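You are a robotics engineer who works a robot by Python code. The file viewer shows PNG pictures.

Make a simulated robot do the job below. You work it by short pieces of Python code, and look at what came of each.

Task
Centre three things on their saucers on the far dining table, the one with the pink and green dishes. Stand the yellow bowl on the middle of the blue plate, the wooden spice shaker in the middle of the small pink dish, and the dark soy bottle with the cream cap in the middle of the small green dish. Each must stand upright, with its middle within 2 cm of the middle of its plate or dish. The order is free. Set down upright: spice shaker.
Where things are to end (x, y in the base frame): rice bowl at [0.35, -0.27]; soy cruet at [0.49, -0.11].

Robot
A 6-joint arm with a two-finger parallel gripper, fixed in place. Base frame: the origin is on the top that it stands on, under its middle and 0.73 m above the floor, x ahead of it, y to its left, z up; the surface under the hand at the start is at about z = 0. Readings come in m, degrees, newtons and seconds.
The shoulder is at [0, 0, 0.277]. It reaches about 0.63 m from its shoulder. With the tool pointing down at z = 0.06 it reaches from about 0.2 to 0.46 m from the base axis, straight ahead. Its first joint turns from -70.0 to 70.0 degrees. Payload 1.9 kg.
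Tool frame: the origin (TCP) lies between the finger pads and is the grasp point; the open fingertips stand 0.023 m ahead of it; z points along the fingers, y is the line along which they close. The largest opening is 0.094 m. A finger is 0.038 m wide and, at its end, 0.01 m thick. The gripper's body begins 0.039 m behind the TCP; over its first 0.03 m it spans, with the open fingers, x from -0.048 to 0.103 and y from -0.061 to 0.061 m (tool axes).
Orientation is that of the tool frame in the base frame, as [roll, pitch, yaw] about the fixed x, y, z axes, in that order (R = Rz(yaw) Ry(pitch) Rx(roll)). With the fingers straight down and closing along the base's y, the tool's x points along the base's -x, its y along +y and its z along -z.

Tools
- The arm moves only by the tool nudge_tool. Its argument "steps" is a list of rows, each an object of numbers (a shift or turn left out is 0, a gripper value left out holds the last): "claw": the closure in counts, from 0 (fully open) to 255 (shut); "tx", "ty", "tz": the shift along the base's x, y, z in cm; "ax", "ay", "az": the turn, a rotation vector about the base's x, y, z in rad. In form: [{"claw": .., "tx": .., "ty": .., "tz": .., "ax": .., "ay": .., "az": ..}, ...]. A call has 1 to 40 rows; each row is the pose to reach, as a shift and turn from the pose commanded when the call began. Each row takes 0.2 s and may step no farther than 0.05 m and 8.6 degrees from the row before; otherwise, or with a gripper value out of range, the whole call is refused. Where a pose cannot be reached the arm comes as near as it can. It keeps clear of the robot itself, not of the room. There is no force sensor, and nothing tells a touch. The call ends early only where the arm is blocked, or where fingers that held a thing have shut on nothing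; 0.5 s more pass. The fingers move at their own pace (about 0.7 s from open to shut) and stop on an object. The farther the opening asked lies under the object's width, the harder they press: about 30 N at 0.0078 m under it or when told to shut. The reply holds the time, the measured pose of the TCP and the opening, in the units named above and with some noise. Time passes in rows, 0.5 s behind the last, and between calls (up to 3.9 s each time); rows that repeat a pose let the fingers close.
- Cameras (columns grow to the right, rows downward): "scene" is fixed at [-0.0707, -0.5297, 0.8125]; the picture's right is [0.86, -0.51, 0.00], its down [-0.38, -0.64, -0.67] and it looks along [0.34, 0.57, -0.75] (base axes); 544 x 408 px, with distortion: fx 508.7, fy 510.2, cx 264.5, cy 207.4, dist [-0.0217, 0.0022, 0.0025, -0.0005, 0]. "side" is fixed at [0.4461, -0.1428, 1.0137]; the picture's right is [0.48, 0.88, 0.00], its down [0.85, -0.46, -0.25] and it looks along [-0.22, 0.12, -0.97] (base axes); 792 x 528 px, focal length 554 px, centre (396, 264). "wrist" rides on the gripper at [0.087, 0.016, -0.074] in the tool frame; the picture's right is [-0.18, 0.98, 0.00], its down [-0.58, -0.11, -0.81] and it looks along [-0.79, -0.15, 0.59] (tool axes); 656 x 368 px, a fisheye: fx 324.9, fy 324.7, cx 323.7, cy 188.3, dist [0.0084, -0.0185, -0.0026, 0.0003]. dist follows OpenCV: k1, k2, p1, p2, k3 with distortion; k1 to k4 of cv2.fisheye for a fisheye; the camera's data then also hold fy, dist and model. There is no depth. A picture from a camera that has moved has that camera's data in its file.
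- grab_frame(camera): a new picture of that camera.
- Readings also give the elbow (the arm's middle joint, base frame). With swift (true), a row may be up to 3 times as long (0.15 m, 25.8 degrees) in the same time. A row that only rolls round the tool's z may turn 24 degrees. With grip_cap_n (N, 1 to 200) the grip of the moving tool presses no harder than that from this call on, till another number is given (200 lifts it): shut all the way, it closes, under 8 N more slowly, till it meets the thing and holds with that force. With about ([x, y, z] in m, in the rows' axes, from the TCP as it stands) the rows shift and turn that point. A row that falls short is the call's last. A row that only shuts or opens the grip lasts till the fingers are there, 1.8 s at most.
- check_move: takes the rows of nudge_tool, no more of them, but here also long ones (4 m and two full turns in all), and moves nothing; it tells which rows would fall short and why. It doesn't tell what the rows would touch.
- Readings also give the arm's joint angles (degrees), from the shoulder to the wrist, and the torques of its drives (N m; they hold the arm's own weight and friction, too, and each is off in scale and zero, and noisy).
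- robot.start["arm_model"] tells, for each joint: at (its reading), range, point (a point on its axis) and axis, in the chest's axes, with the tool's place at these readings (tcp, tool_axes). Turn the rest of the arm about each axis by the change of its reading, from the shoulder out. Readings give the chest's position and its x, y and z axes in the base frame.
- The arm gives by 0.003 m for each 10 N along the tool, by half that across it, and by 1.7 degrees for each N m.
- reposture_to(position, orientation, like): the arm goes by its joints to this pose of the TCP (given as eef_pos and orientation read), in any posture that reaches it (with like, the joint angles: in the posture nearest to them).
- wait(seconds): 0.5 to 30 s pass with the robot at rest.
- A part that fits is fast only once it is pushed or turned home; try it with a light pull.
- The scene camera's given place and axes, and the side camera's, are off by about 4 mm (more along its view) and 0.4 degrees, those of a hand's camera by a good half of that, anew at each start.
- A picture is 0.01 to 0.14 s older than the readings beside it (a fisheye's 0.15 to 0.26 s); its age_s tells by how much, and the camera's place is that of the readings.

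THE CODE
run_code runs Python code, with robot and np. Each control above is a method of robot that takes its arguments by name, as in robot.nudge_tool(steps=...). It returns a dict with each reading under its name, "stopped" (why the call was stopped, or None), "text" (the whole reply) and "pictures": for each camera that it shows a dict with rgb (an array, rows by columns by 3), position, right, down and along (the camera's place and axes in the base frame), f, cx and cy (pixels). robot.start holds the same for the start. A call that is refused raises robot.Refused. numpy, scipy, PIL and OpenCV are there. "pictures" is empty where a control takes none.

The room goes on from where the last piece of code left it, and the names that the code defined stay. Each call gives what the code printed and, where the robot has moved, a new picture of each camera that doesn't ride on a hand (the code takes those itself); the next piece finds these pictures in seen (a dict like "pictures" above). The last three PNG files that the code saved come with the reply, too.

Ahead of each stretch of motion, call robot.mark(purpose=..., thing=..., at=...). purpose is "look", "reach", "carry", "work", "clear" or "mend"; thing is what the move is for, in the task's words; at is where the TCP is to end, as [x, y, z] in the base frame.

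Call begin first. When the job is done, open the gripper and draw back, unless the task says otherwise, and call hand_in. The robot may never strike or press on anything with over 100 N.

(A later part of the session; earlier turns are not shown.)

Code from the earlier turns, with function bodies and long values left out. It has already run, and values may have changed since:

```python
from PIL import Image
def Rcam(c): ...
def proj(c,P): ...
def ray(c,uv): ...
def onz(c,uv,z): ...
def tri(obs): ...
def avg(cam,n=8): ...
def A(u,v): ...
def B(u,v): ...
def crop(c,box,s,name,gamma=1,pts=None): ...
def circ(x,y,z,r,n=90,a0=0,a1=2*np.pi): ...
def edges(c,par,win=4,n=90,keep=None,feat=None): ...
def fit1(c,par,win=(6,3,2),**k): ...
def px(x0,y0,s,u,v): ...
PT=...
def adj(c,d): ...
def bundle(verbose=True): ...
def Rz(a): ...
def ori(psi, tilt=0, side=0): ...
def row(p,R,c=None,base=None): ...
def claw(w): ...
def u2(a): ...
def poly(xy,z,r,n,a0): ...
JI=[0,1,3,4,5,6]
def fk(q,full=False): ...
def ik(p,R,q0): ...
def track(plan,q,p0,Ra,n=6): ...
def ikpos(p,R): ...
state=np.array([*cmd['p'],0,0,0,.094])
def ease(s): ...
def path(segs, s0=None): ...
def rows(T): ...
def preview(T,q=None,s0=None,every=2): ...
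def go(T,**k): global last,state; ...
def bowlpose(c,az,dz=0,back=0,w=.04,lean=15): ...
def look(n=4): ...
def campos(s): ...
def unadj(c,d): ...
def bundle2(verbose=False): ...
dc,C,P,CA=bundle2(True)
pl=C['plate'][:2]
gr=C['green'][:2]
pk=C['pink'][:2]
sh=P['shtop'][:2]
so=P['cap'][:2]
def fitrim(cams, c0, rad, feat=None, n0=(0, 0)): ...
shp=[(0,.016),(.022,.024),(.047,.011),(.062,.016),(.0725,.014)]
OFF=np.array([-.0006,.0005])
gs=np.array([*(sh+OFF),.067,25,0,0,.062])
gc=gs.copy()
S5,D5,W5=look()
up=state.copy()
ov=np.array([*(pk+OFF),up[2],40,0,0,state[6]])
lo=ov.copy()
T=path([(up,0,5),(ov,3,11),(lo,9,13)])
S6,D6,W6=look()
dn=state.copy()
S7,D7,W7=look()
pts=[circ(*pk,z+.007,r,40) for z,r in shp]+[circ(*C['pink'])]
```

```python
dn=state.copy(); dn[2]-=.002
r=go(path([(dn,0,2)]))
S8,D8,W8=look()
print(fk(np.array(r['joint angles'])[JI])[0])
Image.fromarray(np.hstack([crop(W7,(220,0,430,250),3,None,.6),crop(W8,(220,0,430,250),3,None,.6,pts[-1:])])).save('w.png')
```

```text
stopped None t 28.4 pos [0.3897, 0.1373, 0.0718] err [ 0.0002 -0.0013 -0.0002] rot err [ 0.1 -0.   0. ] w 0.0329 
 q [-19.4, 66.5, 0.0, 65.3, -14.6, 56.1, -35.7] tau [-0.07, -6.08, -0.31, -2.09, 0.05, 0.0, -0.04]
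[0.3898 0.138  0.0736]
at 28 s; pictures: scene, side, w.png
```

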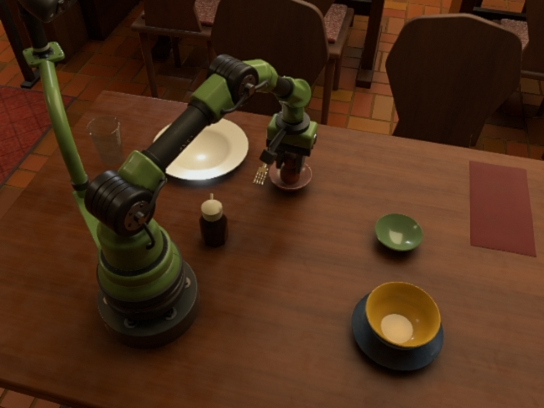

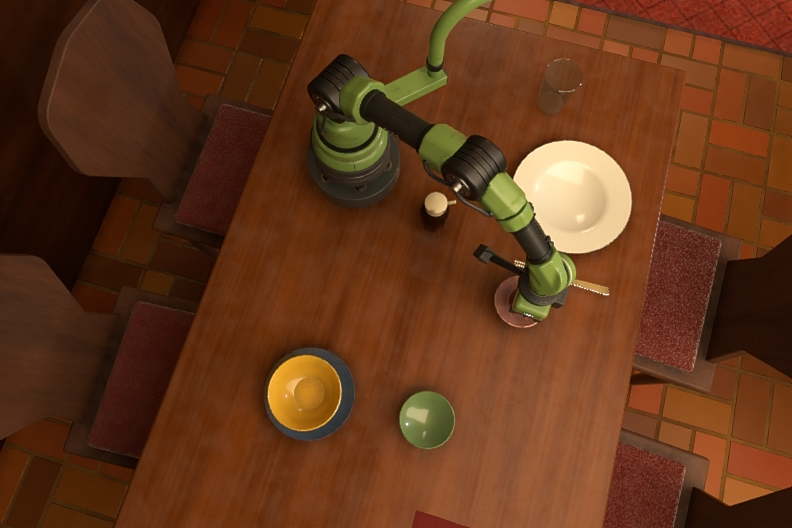

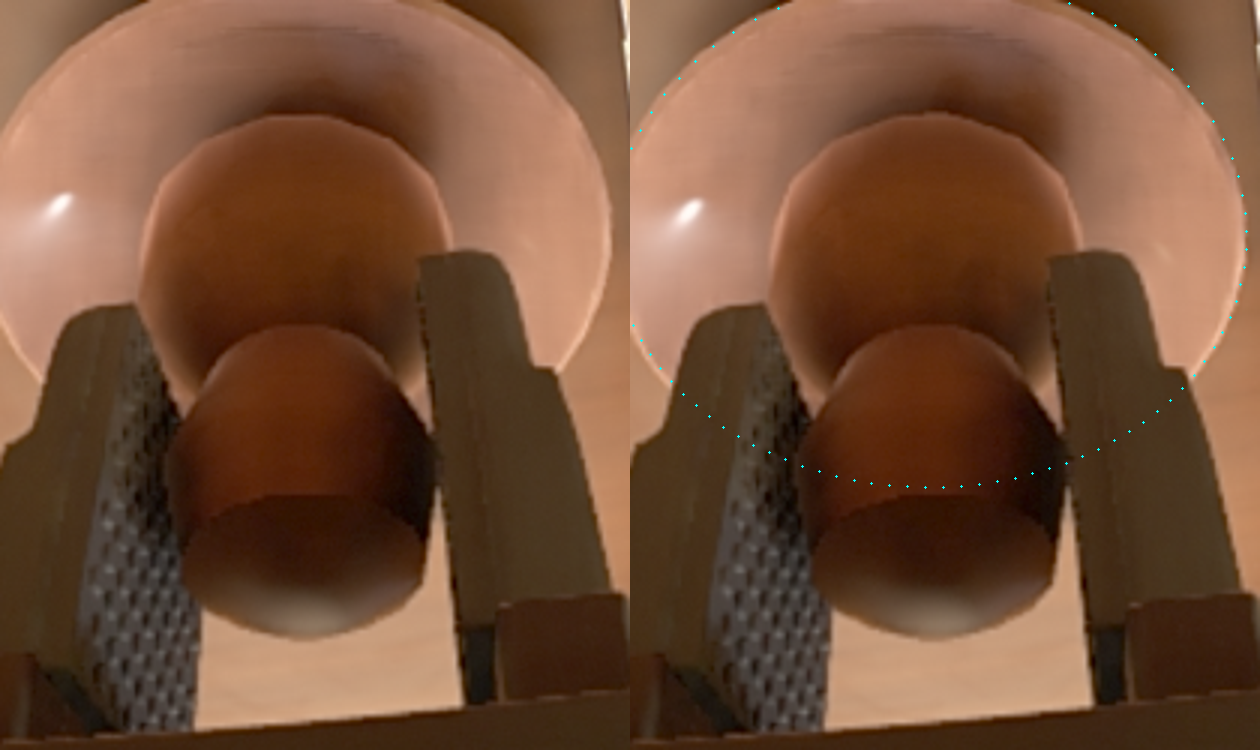

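```python
TL=25
def soypose(c,psi,dz=0,back=0,w=.08):
    p=np.array([*(c+.007*u2(psi)),.073+dz])-back*ori(psi,-TL)[:,2]; return np.array([*p,psi,-TL,0,w])
op=state.copy(); op[6]=.06
bk=op.copy(); bk[2]=.14
pre=soypose(so,85.5,back=.08); mid=pre.copy(); mid[2]+=.02
T1=path([(op,0,3),(bk,4,9)]); T2=path([(mid,0,13),(pre,9,14)],bk)
q=preview(np.vstack([T1,T2]),every=3)
g=soypose(so,85.5); T3=path([(g,0,7),(soypose(so,85.5,.06),7,12),(soypose(gr,145,.06),12,24),(soypose(gr,145,.008),24,28)],pre); preview(T3,q,pre,every=4)
ck=robot.check_move(steps=rows(np.vstack([T1[::2],T2,T3[1::2]])))['text']; print(ck)
if ck.startswith('every'):
    robot.mark(purpose='clear',thing='wooden spice shaker',at=bk[:3].round(4).tolist())
    r=go(T1)
    if not r['stopped']:
        robot.mark(purpose='reach',thing='dark soy bottle',at=g[:3].round(4).tolist())
        r=go(T2)
    S9,D9,W9=look()
    pts=[circ(*pk,z+.0065,r,40) for z,r in shp]+[circ(*C['pink']),poly(so,0,.0275,8,63),poly(so,.06,.0275,8,63),circ(*so,.0947,.02,50),P['spout'],circ(*C['green'])]
    crop(W9,(0,0,656,368),2,'w.png',.7,pts);crop(S9,(180,130,330,260),7,'a.png',.6,pts);crop(D9,(480,260,560,340),9,'b.png',.8,pts[4:]);
```

```text
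3 [ 0.389  0.139  0.072 40.     0.     0.     0.06 ] [-20.  67.  65. -15.  56. -35.] 
6 [ 0.389  0.139  0.096 40.     0.     0.     0.06 ] [-20.  63.  66. -16.  60. -36.] 
9 [ 0.389  0.139  0.14  40.     0.     0.     0.06 ] [-20.  57.  65. -18.  67. -39.] 
12 [ 0.36   0.136  0.143 46.151 -3.38   0.     0.063] [-21.  52.  75. -19.  65. -41.] 
15 [  0.294   0.131   0.151  60.13  -11.061   0.      0.069] [-27.  43.  94. -24.  61. -44.] 
18 [  0.223   0.125   0.16   75.228 -19.356   0.      0.075] [-37.  35. 113. -31.  57. -42.] 
21 [  0.178   0.121   0.152  84.734 -24.579   0.      0.08 ] [-46.  33. 123. -35.  53. -35.] 
23 [  0.174   0.121   0.146  85.5   -25.      0.      0.08 ] [-47.  34. 124. -36.  51. -33.] 
max step [0.025  5.978  6.7026]
4 [  0.173   0.1     0.102  85.5   -25.      0.      0.08 ] [-44.  43. 129. -42.  37. -20.] 
8 [  0.172   0.087   0.079  85.5   -25.      0.      0.08 ] [-42.  48. 131. -49.  30. -10.] 
12 [  0.172   0.087   0.133  85.5   -25.      0.      0.08 ] [-42.  34. 132. -41.  42. -27.] 
16 [  0.253   0.036   0.133 100.926 -25.      0.      0.08 ] [-24.  37. 125. -58.  39. -44.] 
20 [  0.403  -0.057   0.133 129.574 -25.      0.      0.08 ] [   0.   49.   91.  -50.   34. -103.] 
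24 [  0.484  -0.108   0.133 145.    -25.      0.      0.08 ] [   9.   65.   55.  -29.   45. -154.] 
28 [  0.484  -0.108   0.081 145.    -25.      0.      0.08 ] [   9.   73.   53.  -30.   38. -149.] 
max step [ 0.0456  7.3686 19.5045]
every row is in reach
stopped None t 30.9 pos [0.3901, 0.1369, 0.1379] err [ 0.0006 -0.0017 -0.0021] rot err [-0.1  0.2  0. ] w 0.0599 
 q [-19.5, 57.8, 0.0, 64.7, -18.5, 67.7, -39.1] tau [-0.07, -8.71, -0.24, -3.04, -0.11, 0.12, -0.02]
stopped None t 34.0 pos [0.1735, 0.1211, 0.1463] err [-0.0008  0.0006  0.0008] rot err [-0.1 -0.1  0.1] w 0.079 
 q [-46.9, 34.2, 0.0, 124.1, -36.1, 51.3, -32.9] tau [0.2, -4.76, -0.29, -1.0, -0.03, 0.25, 0.06]
at 34 s; pictures: scene, side, w.png, a.png, b.png
```

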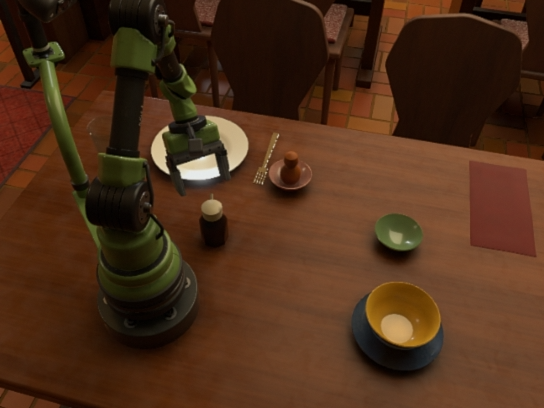

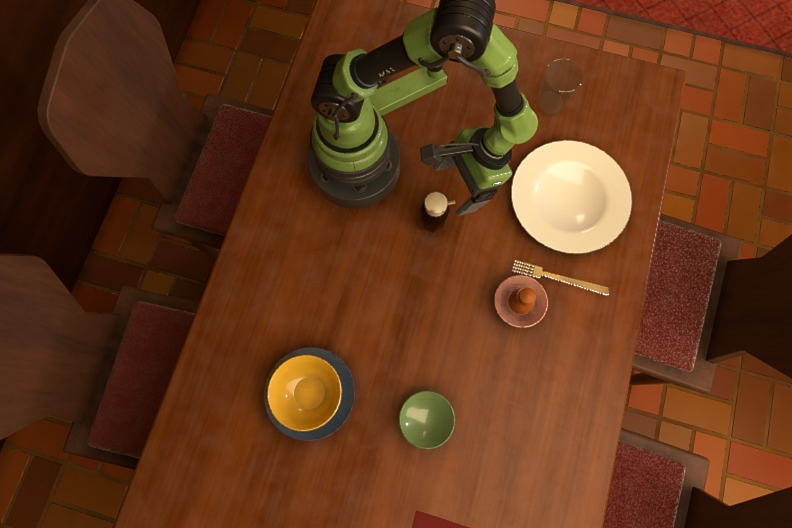

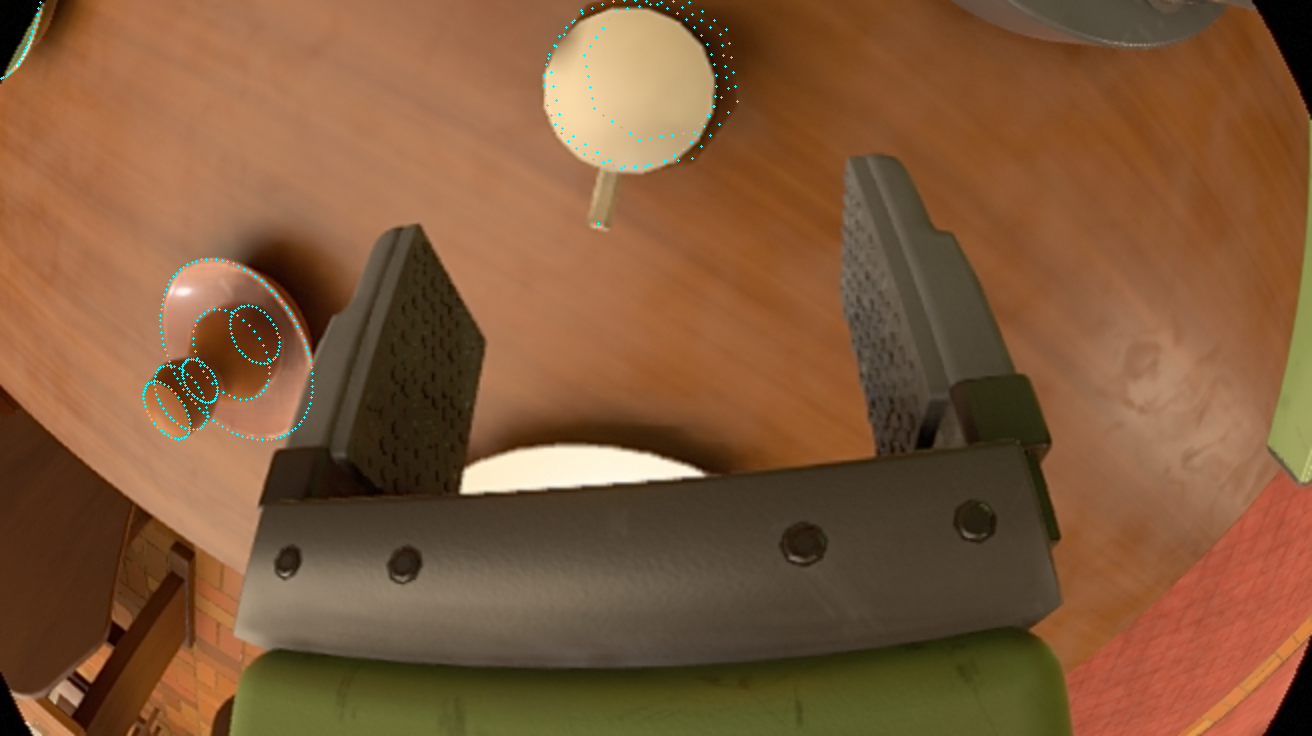

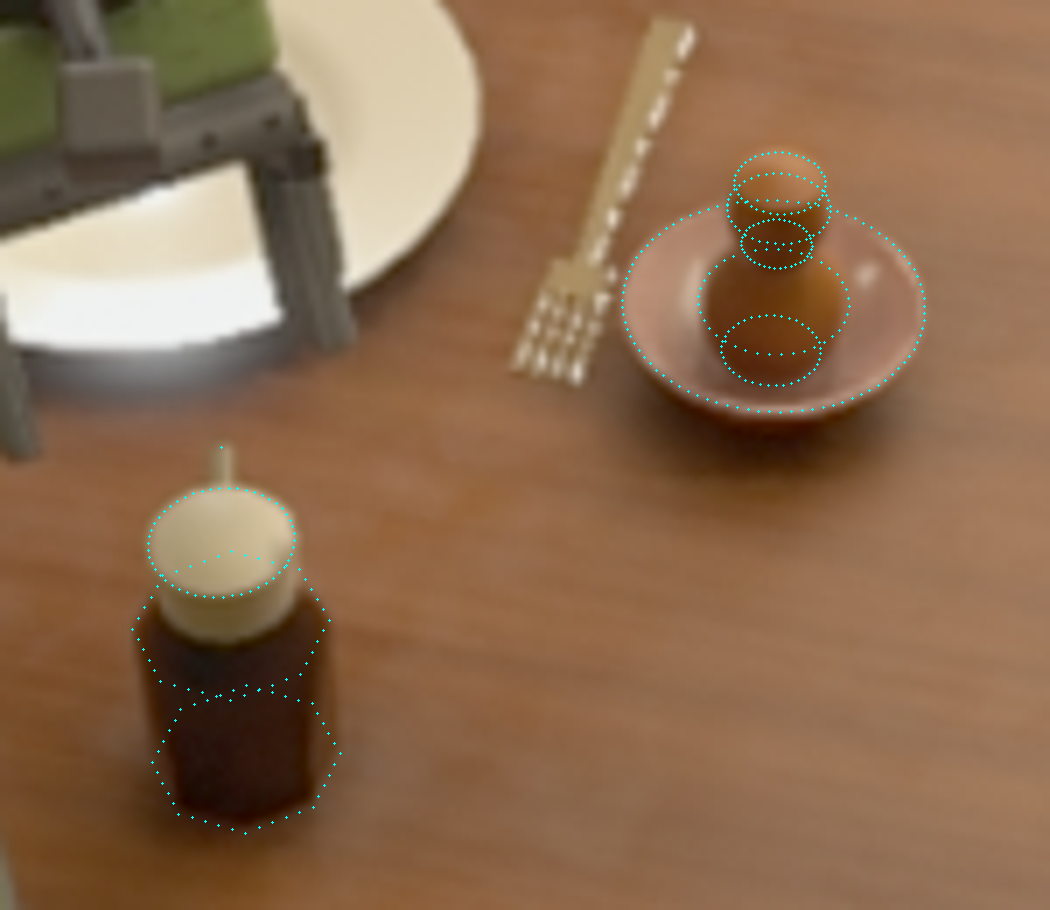

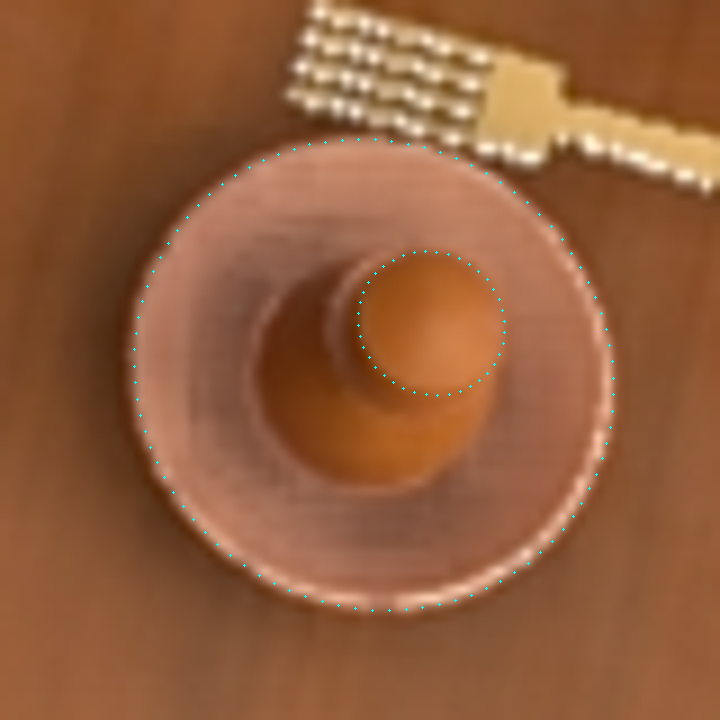

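```python
sp,e=tri([(S9,PT['spout'][2]['S']),(D9,PT['spout'][2]['D']),(W9,np.array([600,226])/2-.5)]); print(sp,e)
g=soypose(so+[.0003,.0003],85.5); gc=g.copy(); gc[6]=.034
tipT=ori(*g[3:6]).T@(sp+[0,.001,.003]-g[:3]); print('spout in tool',tipT)
if tipT[2]>-.0365:
    T=path([(g,0,8),(gc,8,12)]); T=np.vstack([T,T[-1]])
    robot.mark(purpose='reach',thing='dark soy bottle',at=g[:3].round(4).tolist())
    r=go(T,grip_cap_n=25)
    Sa,Da,Wa=look()
    pts=[poly(so,0,.0275,8,63),poly(so,.06,.0275,8,63),circ(*so,.0947,.02,50),P['spout']]
    crop(Wa,(0,0,656,368),2,'w.png',.6,pts);crop(Sa,(165,150,265,260),9,'a.png',.5,pts);
```

```text
[0.1867 0.1112 0.0954] [array([0.1, 0.1]), array([ 0.2, -0.3]), array([-0.3, -0.7])]
spout in tool [-0.013  -0.0127 -0.0341]
stopped None t 37.6 pos [0.1719, 0.0861, 0.0717] err [-0.     -0.001  -0.0013] rot err [0.  0.1 0.1] w 0.055 
 q [-41.6, 49.4, 0.0, 130.2, -50.7, 29.3, -8.3] tau [-0.17, -4.99, -0.28, 0.03, 0.02, 0.48, 0.02]
at 38 s; pictures: scene, side, w.png, a.png
```

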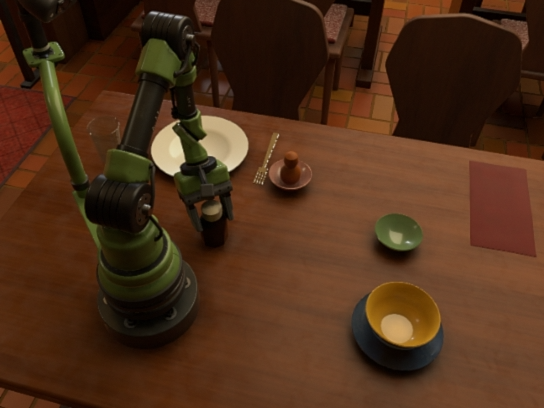

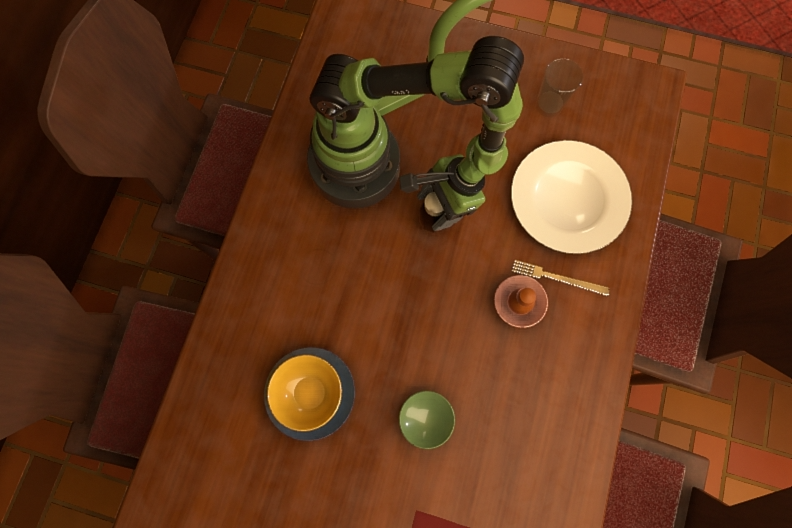

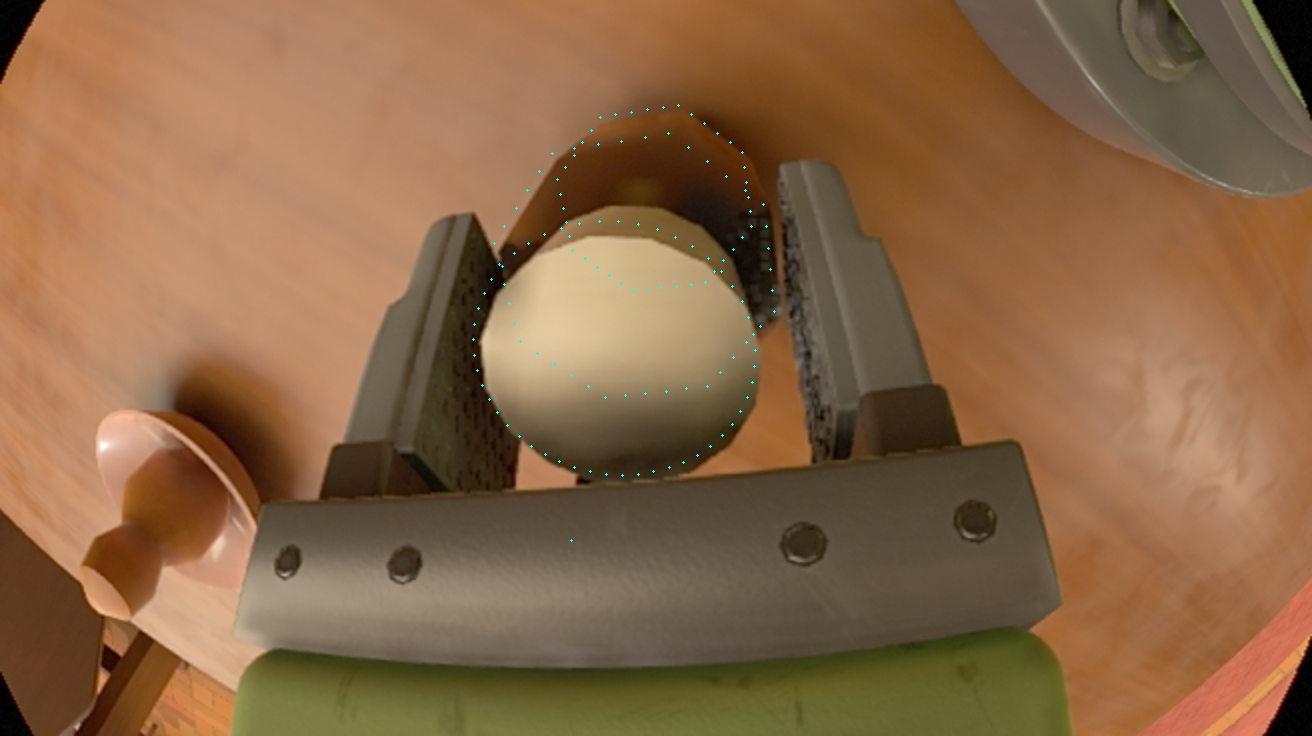

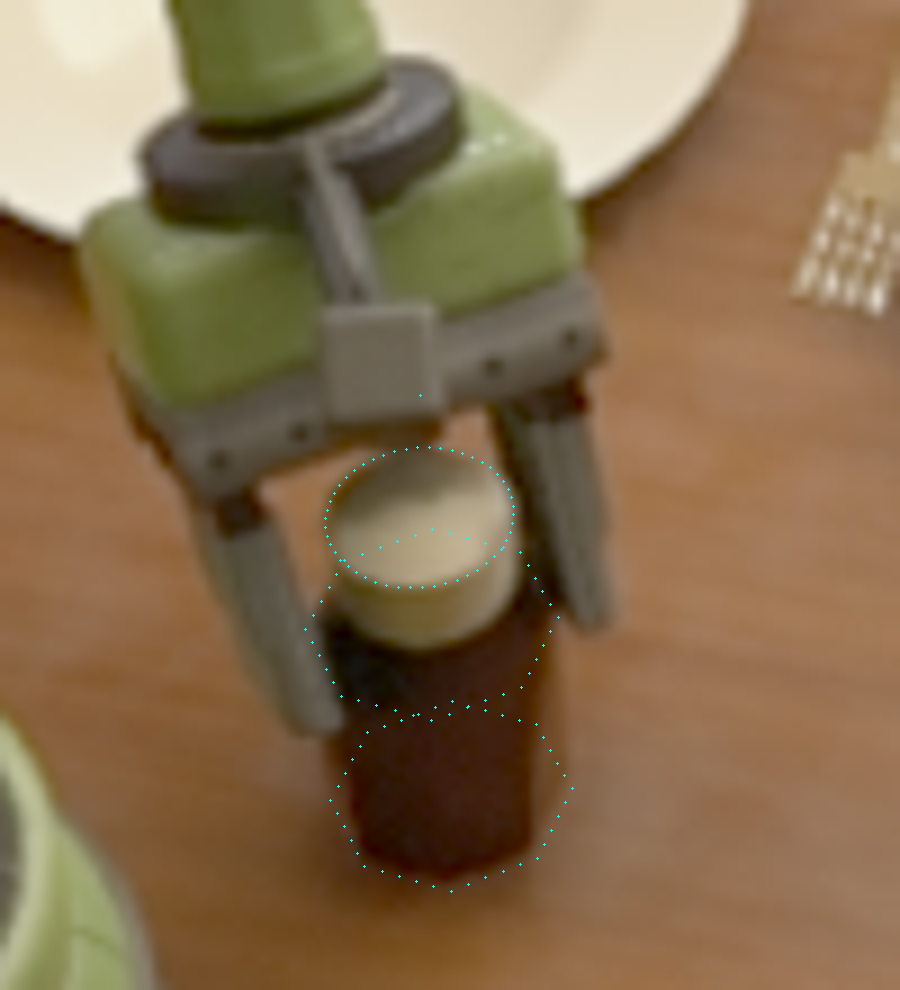

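```python
w=state[6]; up=state.copy(); up[2]+=.056
ov=soypose(gr+OFF,140,.056,w=w); lo=soypose(gr+OFF,140,.034,w=w)
T=path([(up,0,7),(ov,4,22),(lo,19,24)]); preview(T,every=4)
ck=robot.check_move(steps=rows(T))['text']; print(ck)
if ck.startswith('every'):
    robot.mark(purpose='carry',thing='dark soy bottle',at=soypose(gr,140,.01)[:3].round(4).tolist())
    r=go(T)
    Sb,Db,Wb=look()
    def soypts(c,z): return [poly(c,z,.0275,8,117.5),poly(c,z+.06,.0275,8,117.5),circ(*c,z+.0947,.02,50),circ(*C['green'])]
    pts=soypts(gr,.034)
    print(fit1(Wb,C['green'],win=(6,3,2),feat=[-.3,.8,.2])[0],C['green'])
    crop(Wb,(0,0,656,368),2,'w.png',.6,pts);crop(Sb,(355,150,465,265),9,'a.png',.5,pts);crop(Db,(380,370,490,470),9,'b.png',.7,pts);
```

```text
4 [  0.172   0.087   0.107  85.5   -25.      0.      0.034] [-42.  41. 132. -44.  36. -19.] 
8 [  0.211   0.063   0.129  92.378 -25.      0.      0.034] [-33.  36. 129. -50.  40. -33.] 
12 [  0.302   0.006   0.129 108.227 -25.      0.      0.034] [-15.  41. 116. -61.  38. -57.] 
16 [  0.403  -0.057   0.129 125.87  -25.      0.      0.034] [  -0.   51.   90.  -51.   36. -100.] 
20 [  0.473  -0.1     0.127 138.131 -25.      0.      0.034] [   7.   64.   60.  -34.   44. -141.] 
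24 [  0.484  -0.107   0.107 140.    -25.      0.      0.034] [   8.   69.   53.  -33.   44. -145.] 
max step [ 0.0305  4.523  12.1618]
every row is in reach
stopped None t 42.8 pos [0.4828, -0.1075, 0.1062] err [-0.0009 -0.0005 -0.0008] rot err [0.1 0.2 0. ] w 0.055 
 q [8.3, 69.5, 0.0, 52.4, -32.3, 44.8, -145.9] tau [-0.02, -9.66, -0.14, -3.69, -0.25, -0.46, 0.01]
[ 0.4867 -0.1133  0.0285  0.0485] [ 0.4896 -0.112   0.0285  0.048 ]
at 43 s; pictures: scene, side, w.png, a.png, b.png
```

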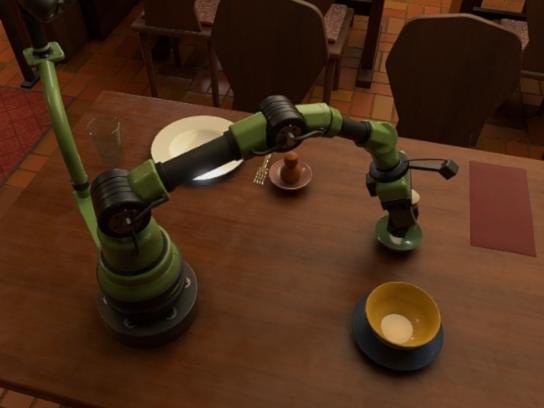

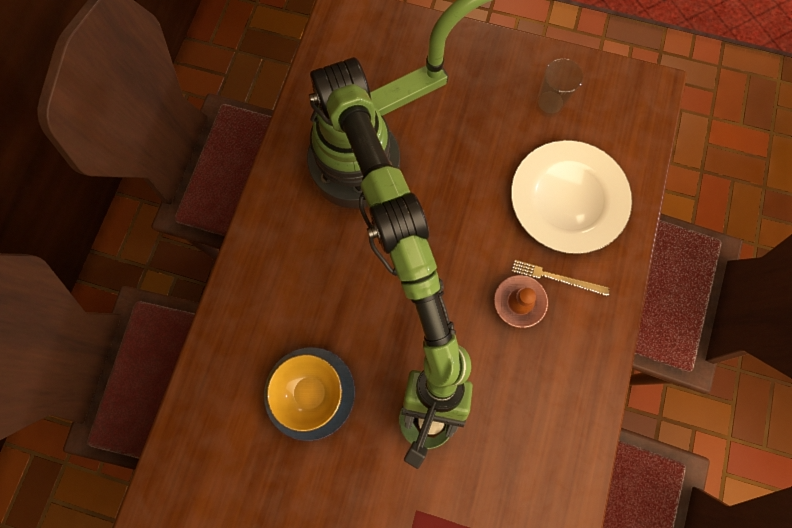

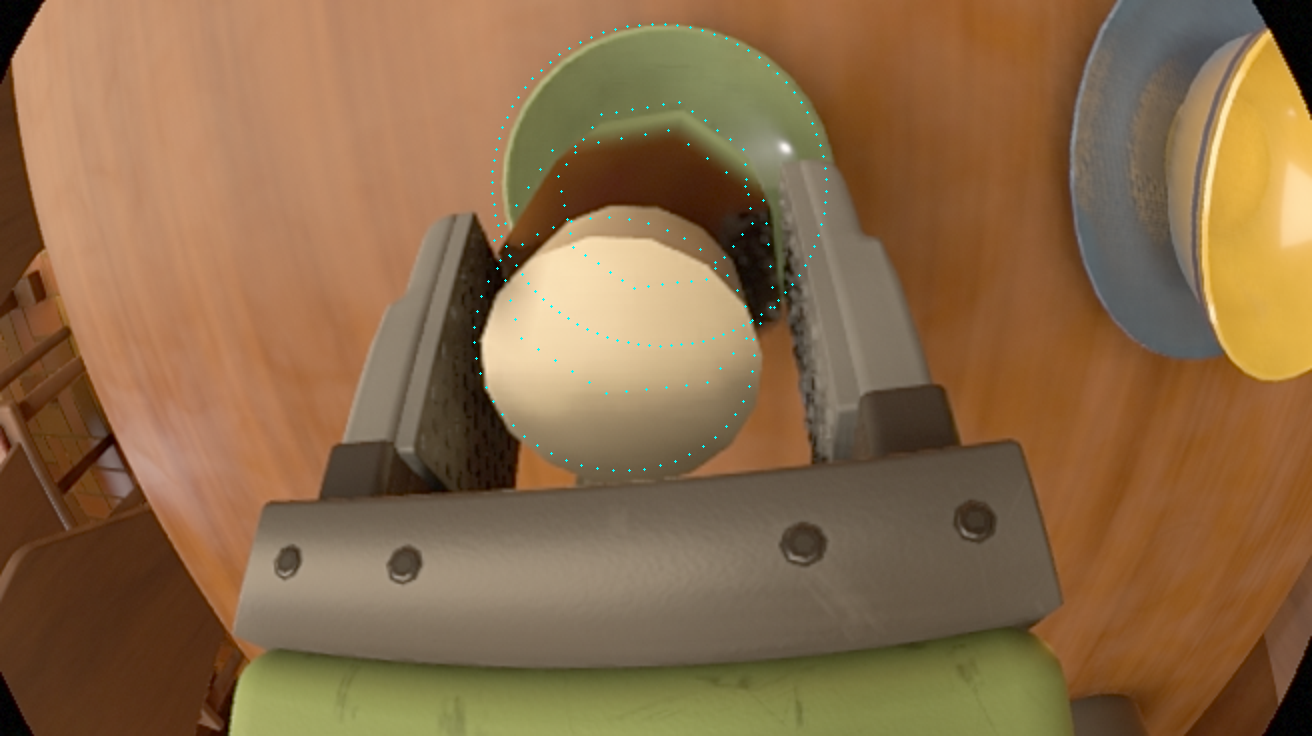

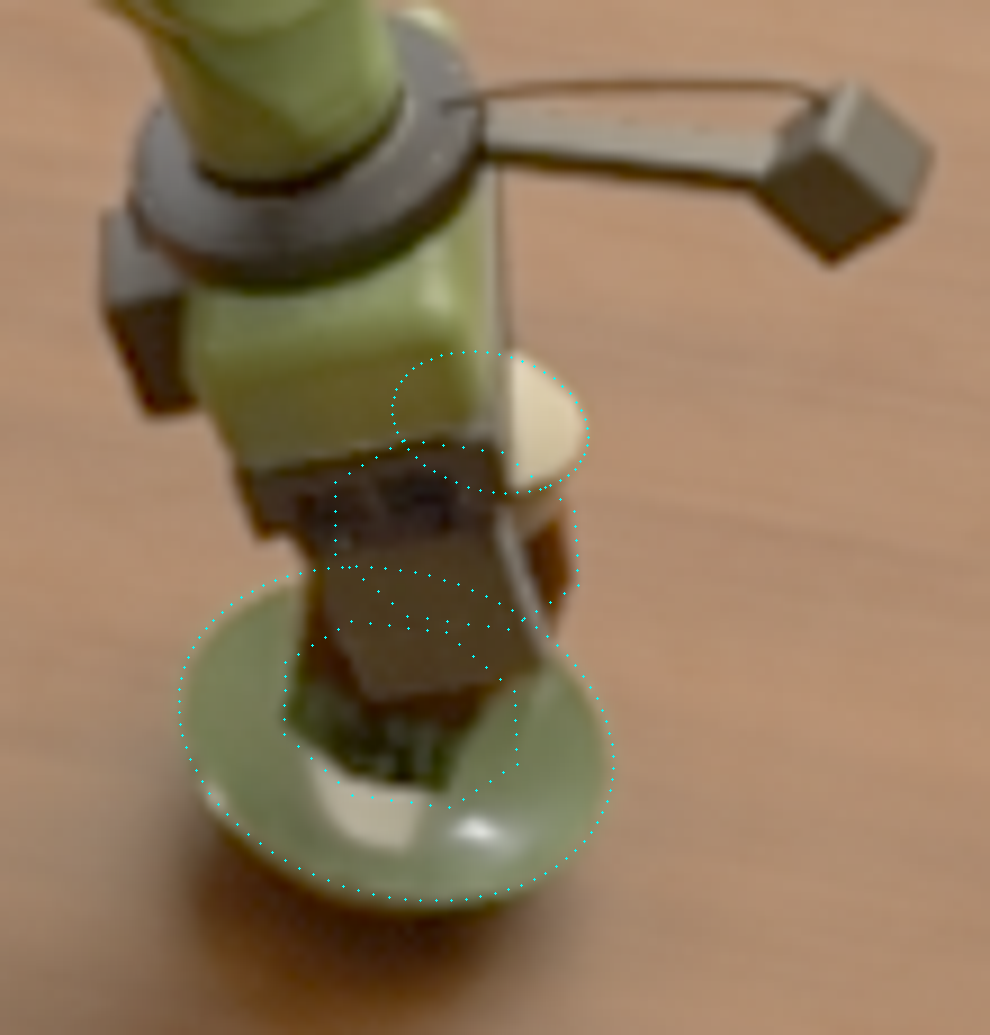

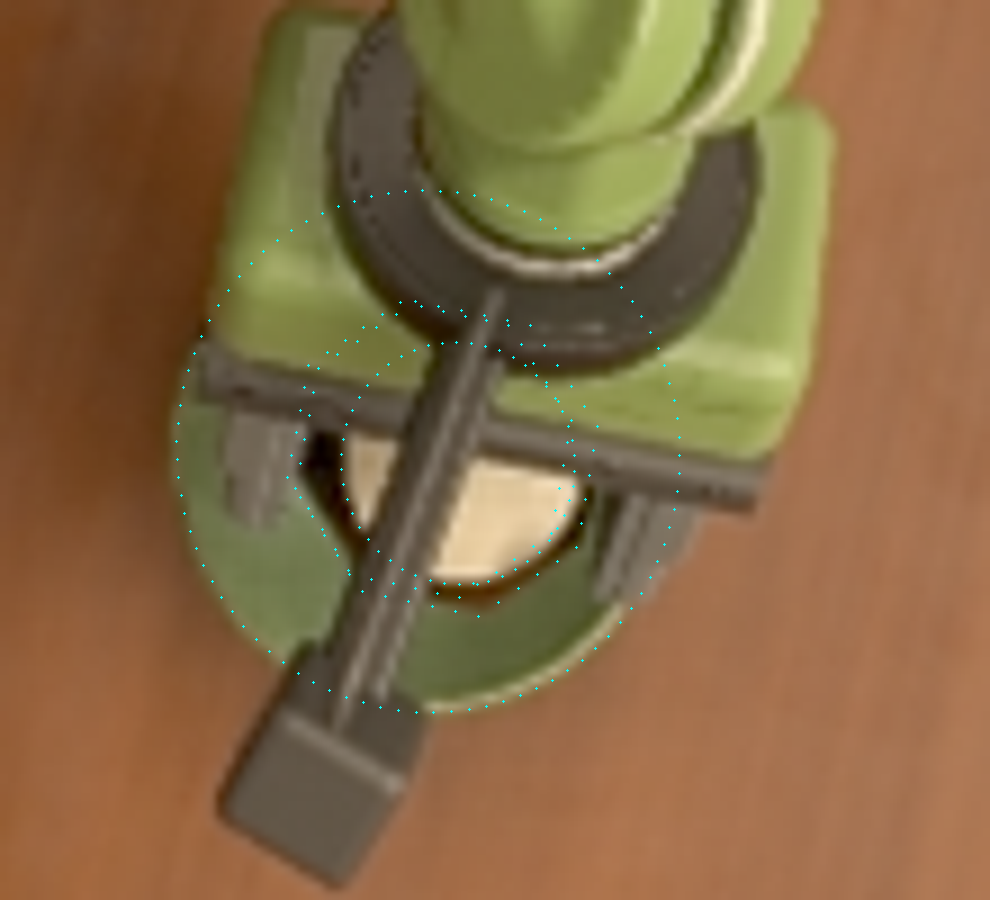

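```python
a=state.copy(); a[:2]+=[-.0009,-.0009]; dn=a.copy(); dn[2]=.073+.0085
robot.mark(purpose='carry',thing='dark soy bottle',at=dn[:3].round(4).tolist())
r=go(path([(a,0,3),(dn,0,7)]))
print(fk(np.array(r['joint angles'])[JI])[0])
Sc,Dc,Wc=look(); pts=soypts(gr,.0085)
Image.fromarray(np.hstack([crop(Wb,(220,0,440,250),3,None,.6),crop(Wc,(220,0,440,250),3,None,.6,pts[-1:])])).save('w.png');crop(Sc,(355,150,465,265),9,'a.png',.5,pts);
```

```text
stopped None t 44.7 pos [0.4839, -0.1084, 0.0839] err [ 0.0011 -0.0005  0.0024] rot err [0.1 0.2 0. ] w 0.055 
 q [8.3, 72.8, 0.0, 51.8, -32.8, 41.7, -143.3] tau [-0.63, -7.07, -0.3, -2.43, 0.05, -0.11, 0.0]
[ 0.4829 -0.1075  0.0834]
at 45 s; pictures: scene, side, w.png, a.png
```

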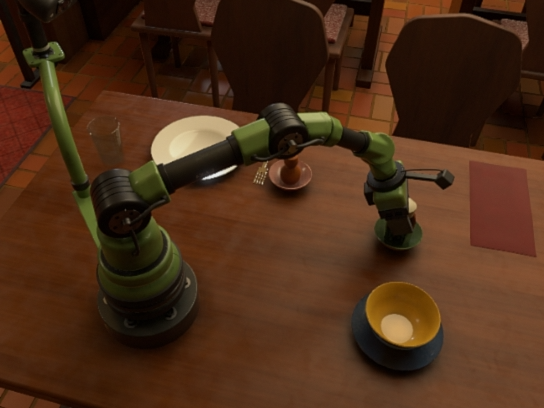

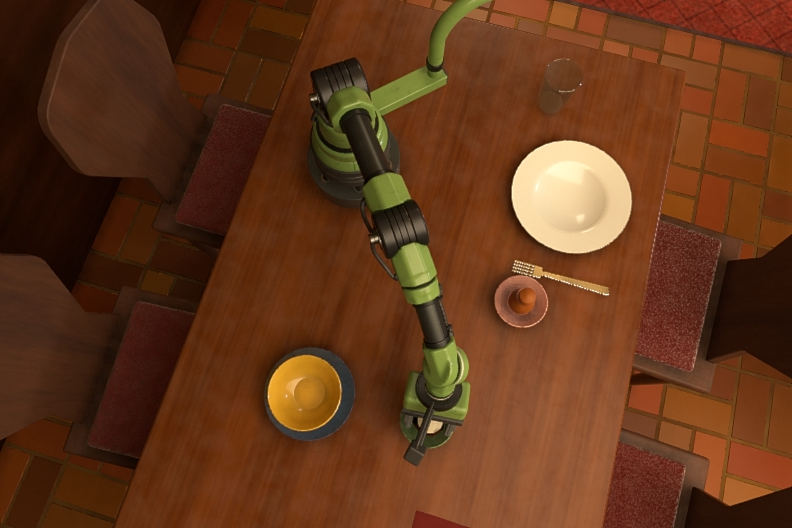

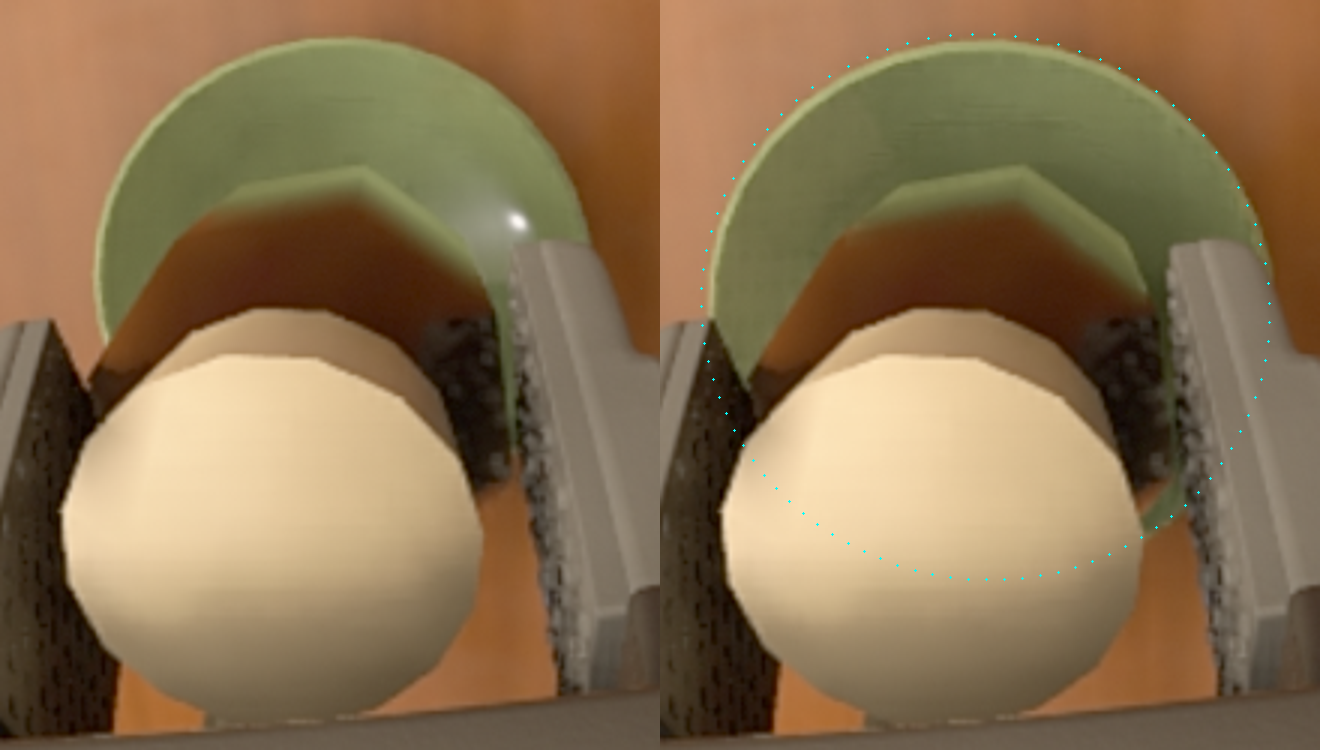

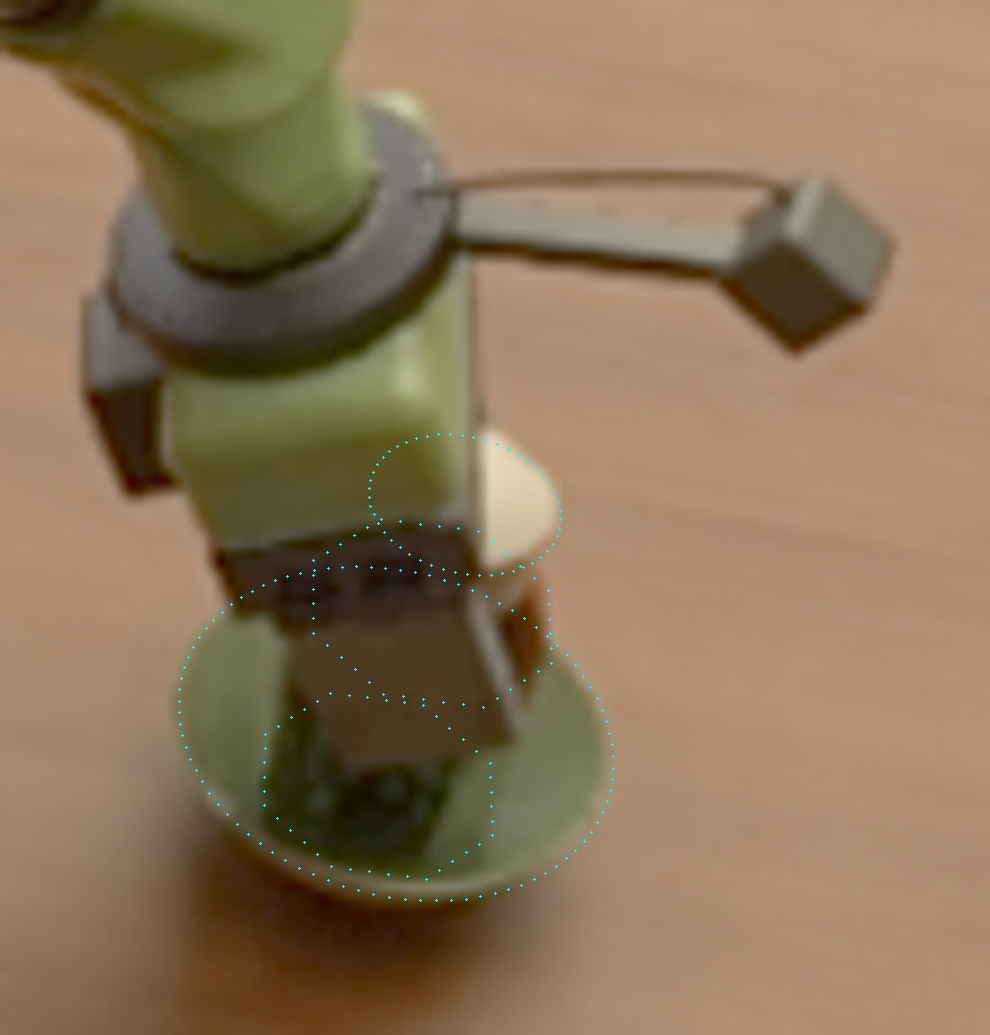

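```python
op=state.copy(); op[6]=.094
bk=op.copy(); bk[:3]-=.09*ori(*state[3:6])[:,2]
fin=bk.copy(); fin[:3]=[.39,-.05,.235]
T=path([(op,0,5),(bk,5,12),(fin,9,17)])
ck=robot.check_move(steps=rows(T))['text']; print(ck)
if ck.startswith('every'):
    robot.mark(purpose='clear',thing='dark soy bottle',at=fin[:3].round(4).tolist())
    r=go(T)
    Sd,Dd,Wd=look()
    print('bowl'); xb,rg=fitrim([Sd,Dd],[*pl,.067],.0621,feat=[.6,.4,-.6])
    print('plate',fit1(Dd,C['plate'],win=(3,2),feat=[-.6,.3,.6])[0],'green',fit1(Dd,C['green'],win=(3,2),feat=[-.6,.9,0])[0],'pink',fit1(Dd,C['pink'],win=(3,2))[0])
    print('cap',fit1(Dd,(*gr,.1055,.02),win=(4,2))[0],'shaker top',fit1(Dd,(*pk,.080,.014),win=(2,2))[0])
    pts=soypts(gr,.0105)+[rg,circ(*C['plate']),circ(*C['pink']),circ(*pk,.08,.014,30)]
    crop(Wd,(0,0,656,368),2,'w.png',.7,pts);crop(Sd,(255,140,460,380),5,'a.png',.6,pts);crop(Dd,(255,265,560,460),5,'b.png',.8,pts);
```

```text
every row is in reach
stopped None t 48.6 pos [0.3917, -0.0502, 0.2358] err [ 0.0017 -0.0002  0.0008] rot err [0.1 0.2 0. ] w 0.0936 
 q [0.8, 32.0, 0.0, 92.9, -36.9, 44.4, -134.6] tau [-0.47, -7.23, -0.31, -2.68, -0.25, -0.26, 0.05]
bowl
centre [ 0.3517 -0.2722  0.0672] tilt deg [ 0.2 -0.4] n 180 med 0.1
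plate [ 0.3519 -0.2719  0.0174  0.0802] green [ 0.4891 -0.1124  0.0285  0.0484] pink [0.3903 0.1383 0.0277 0.0484]
cap [ 0.4894 -0.1191  0.1055  0.0202] shaker top [0.3902 0.1386 0.08   0.0137]
at 49 s; pictures: scene, side, w.png, a.png, b.png
```

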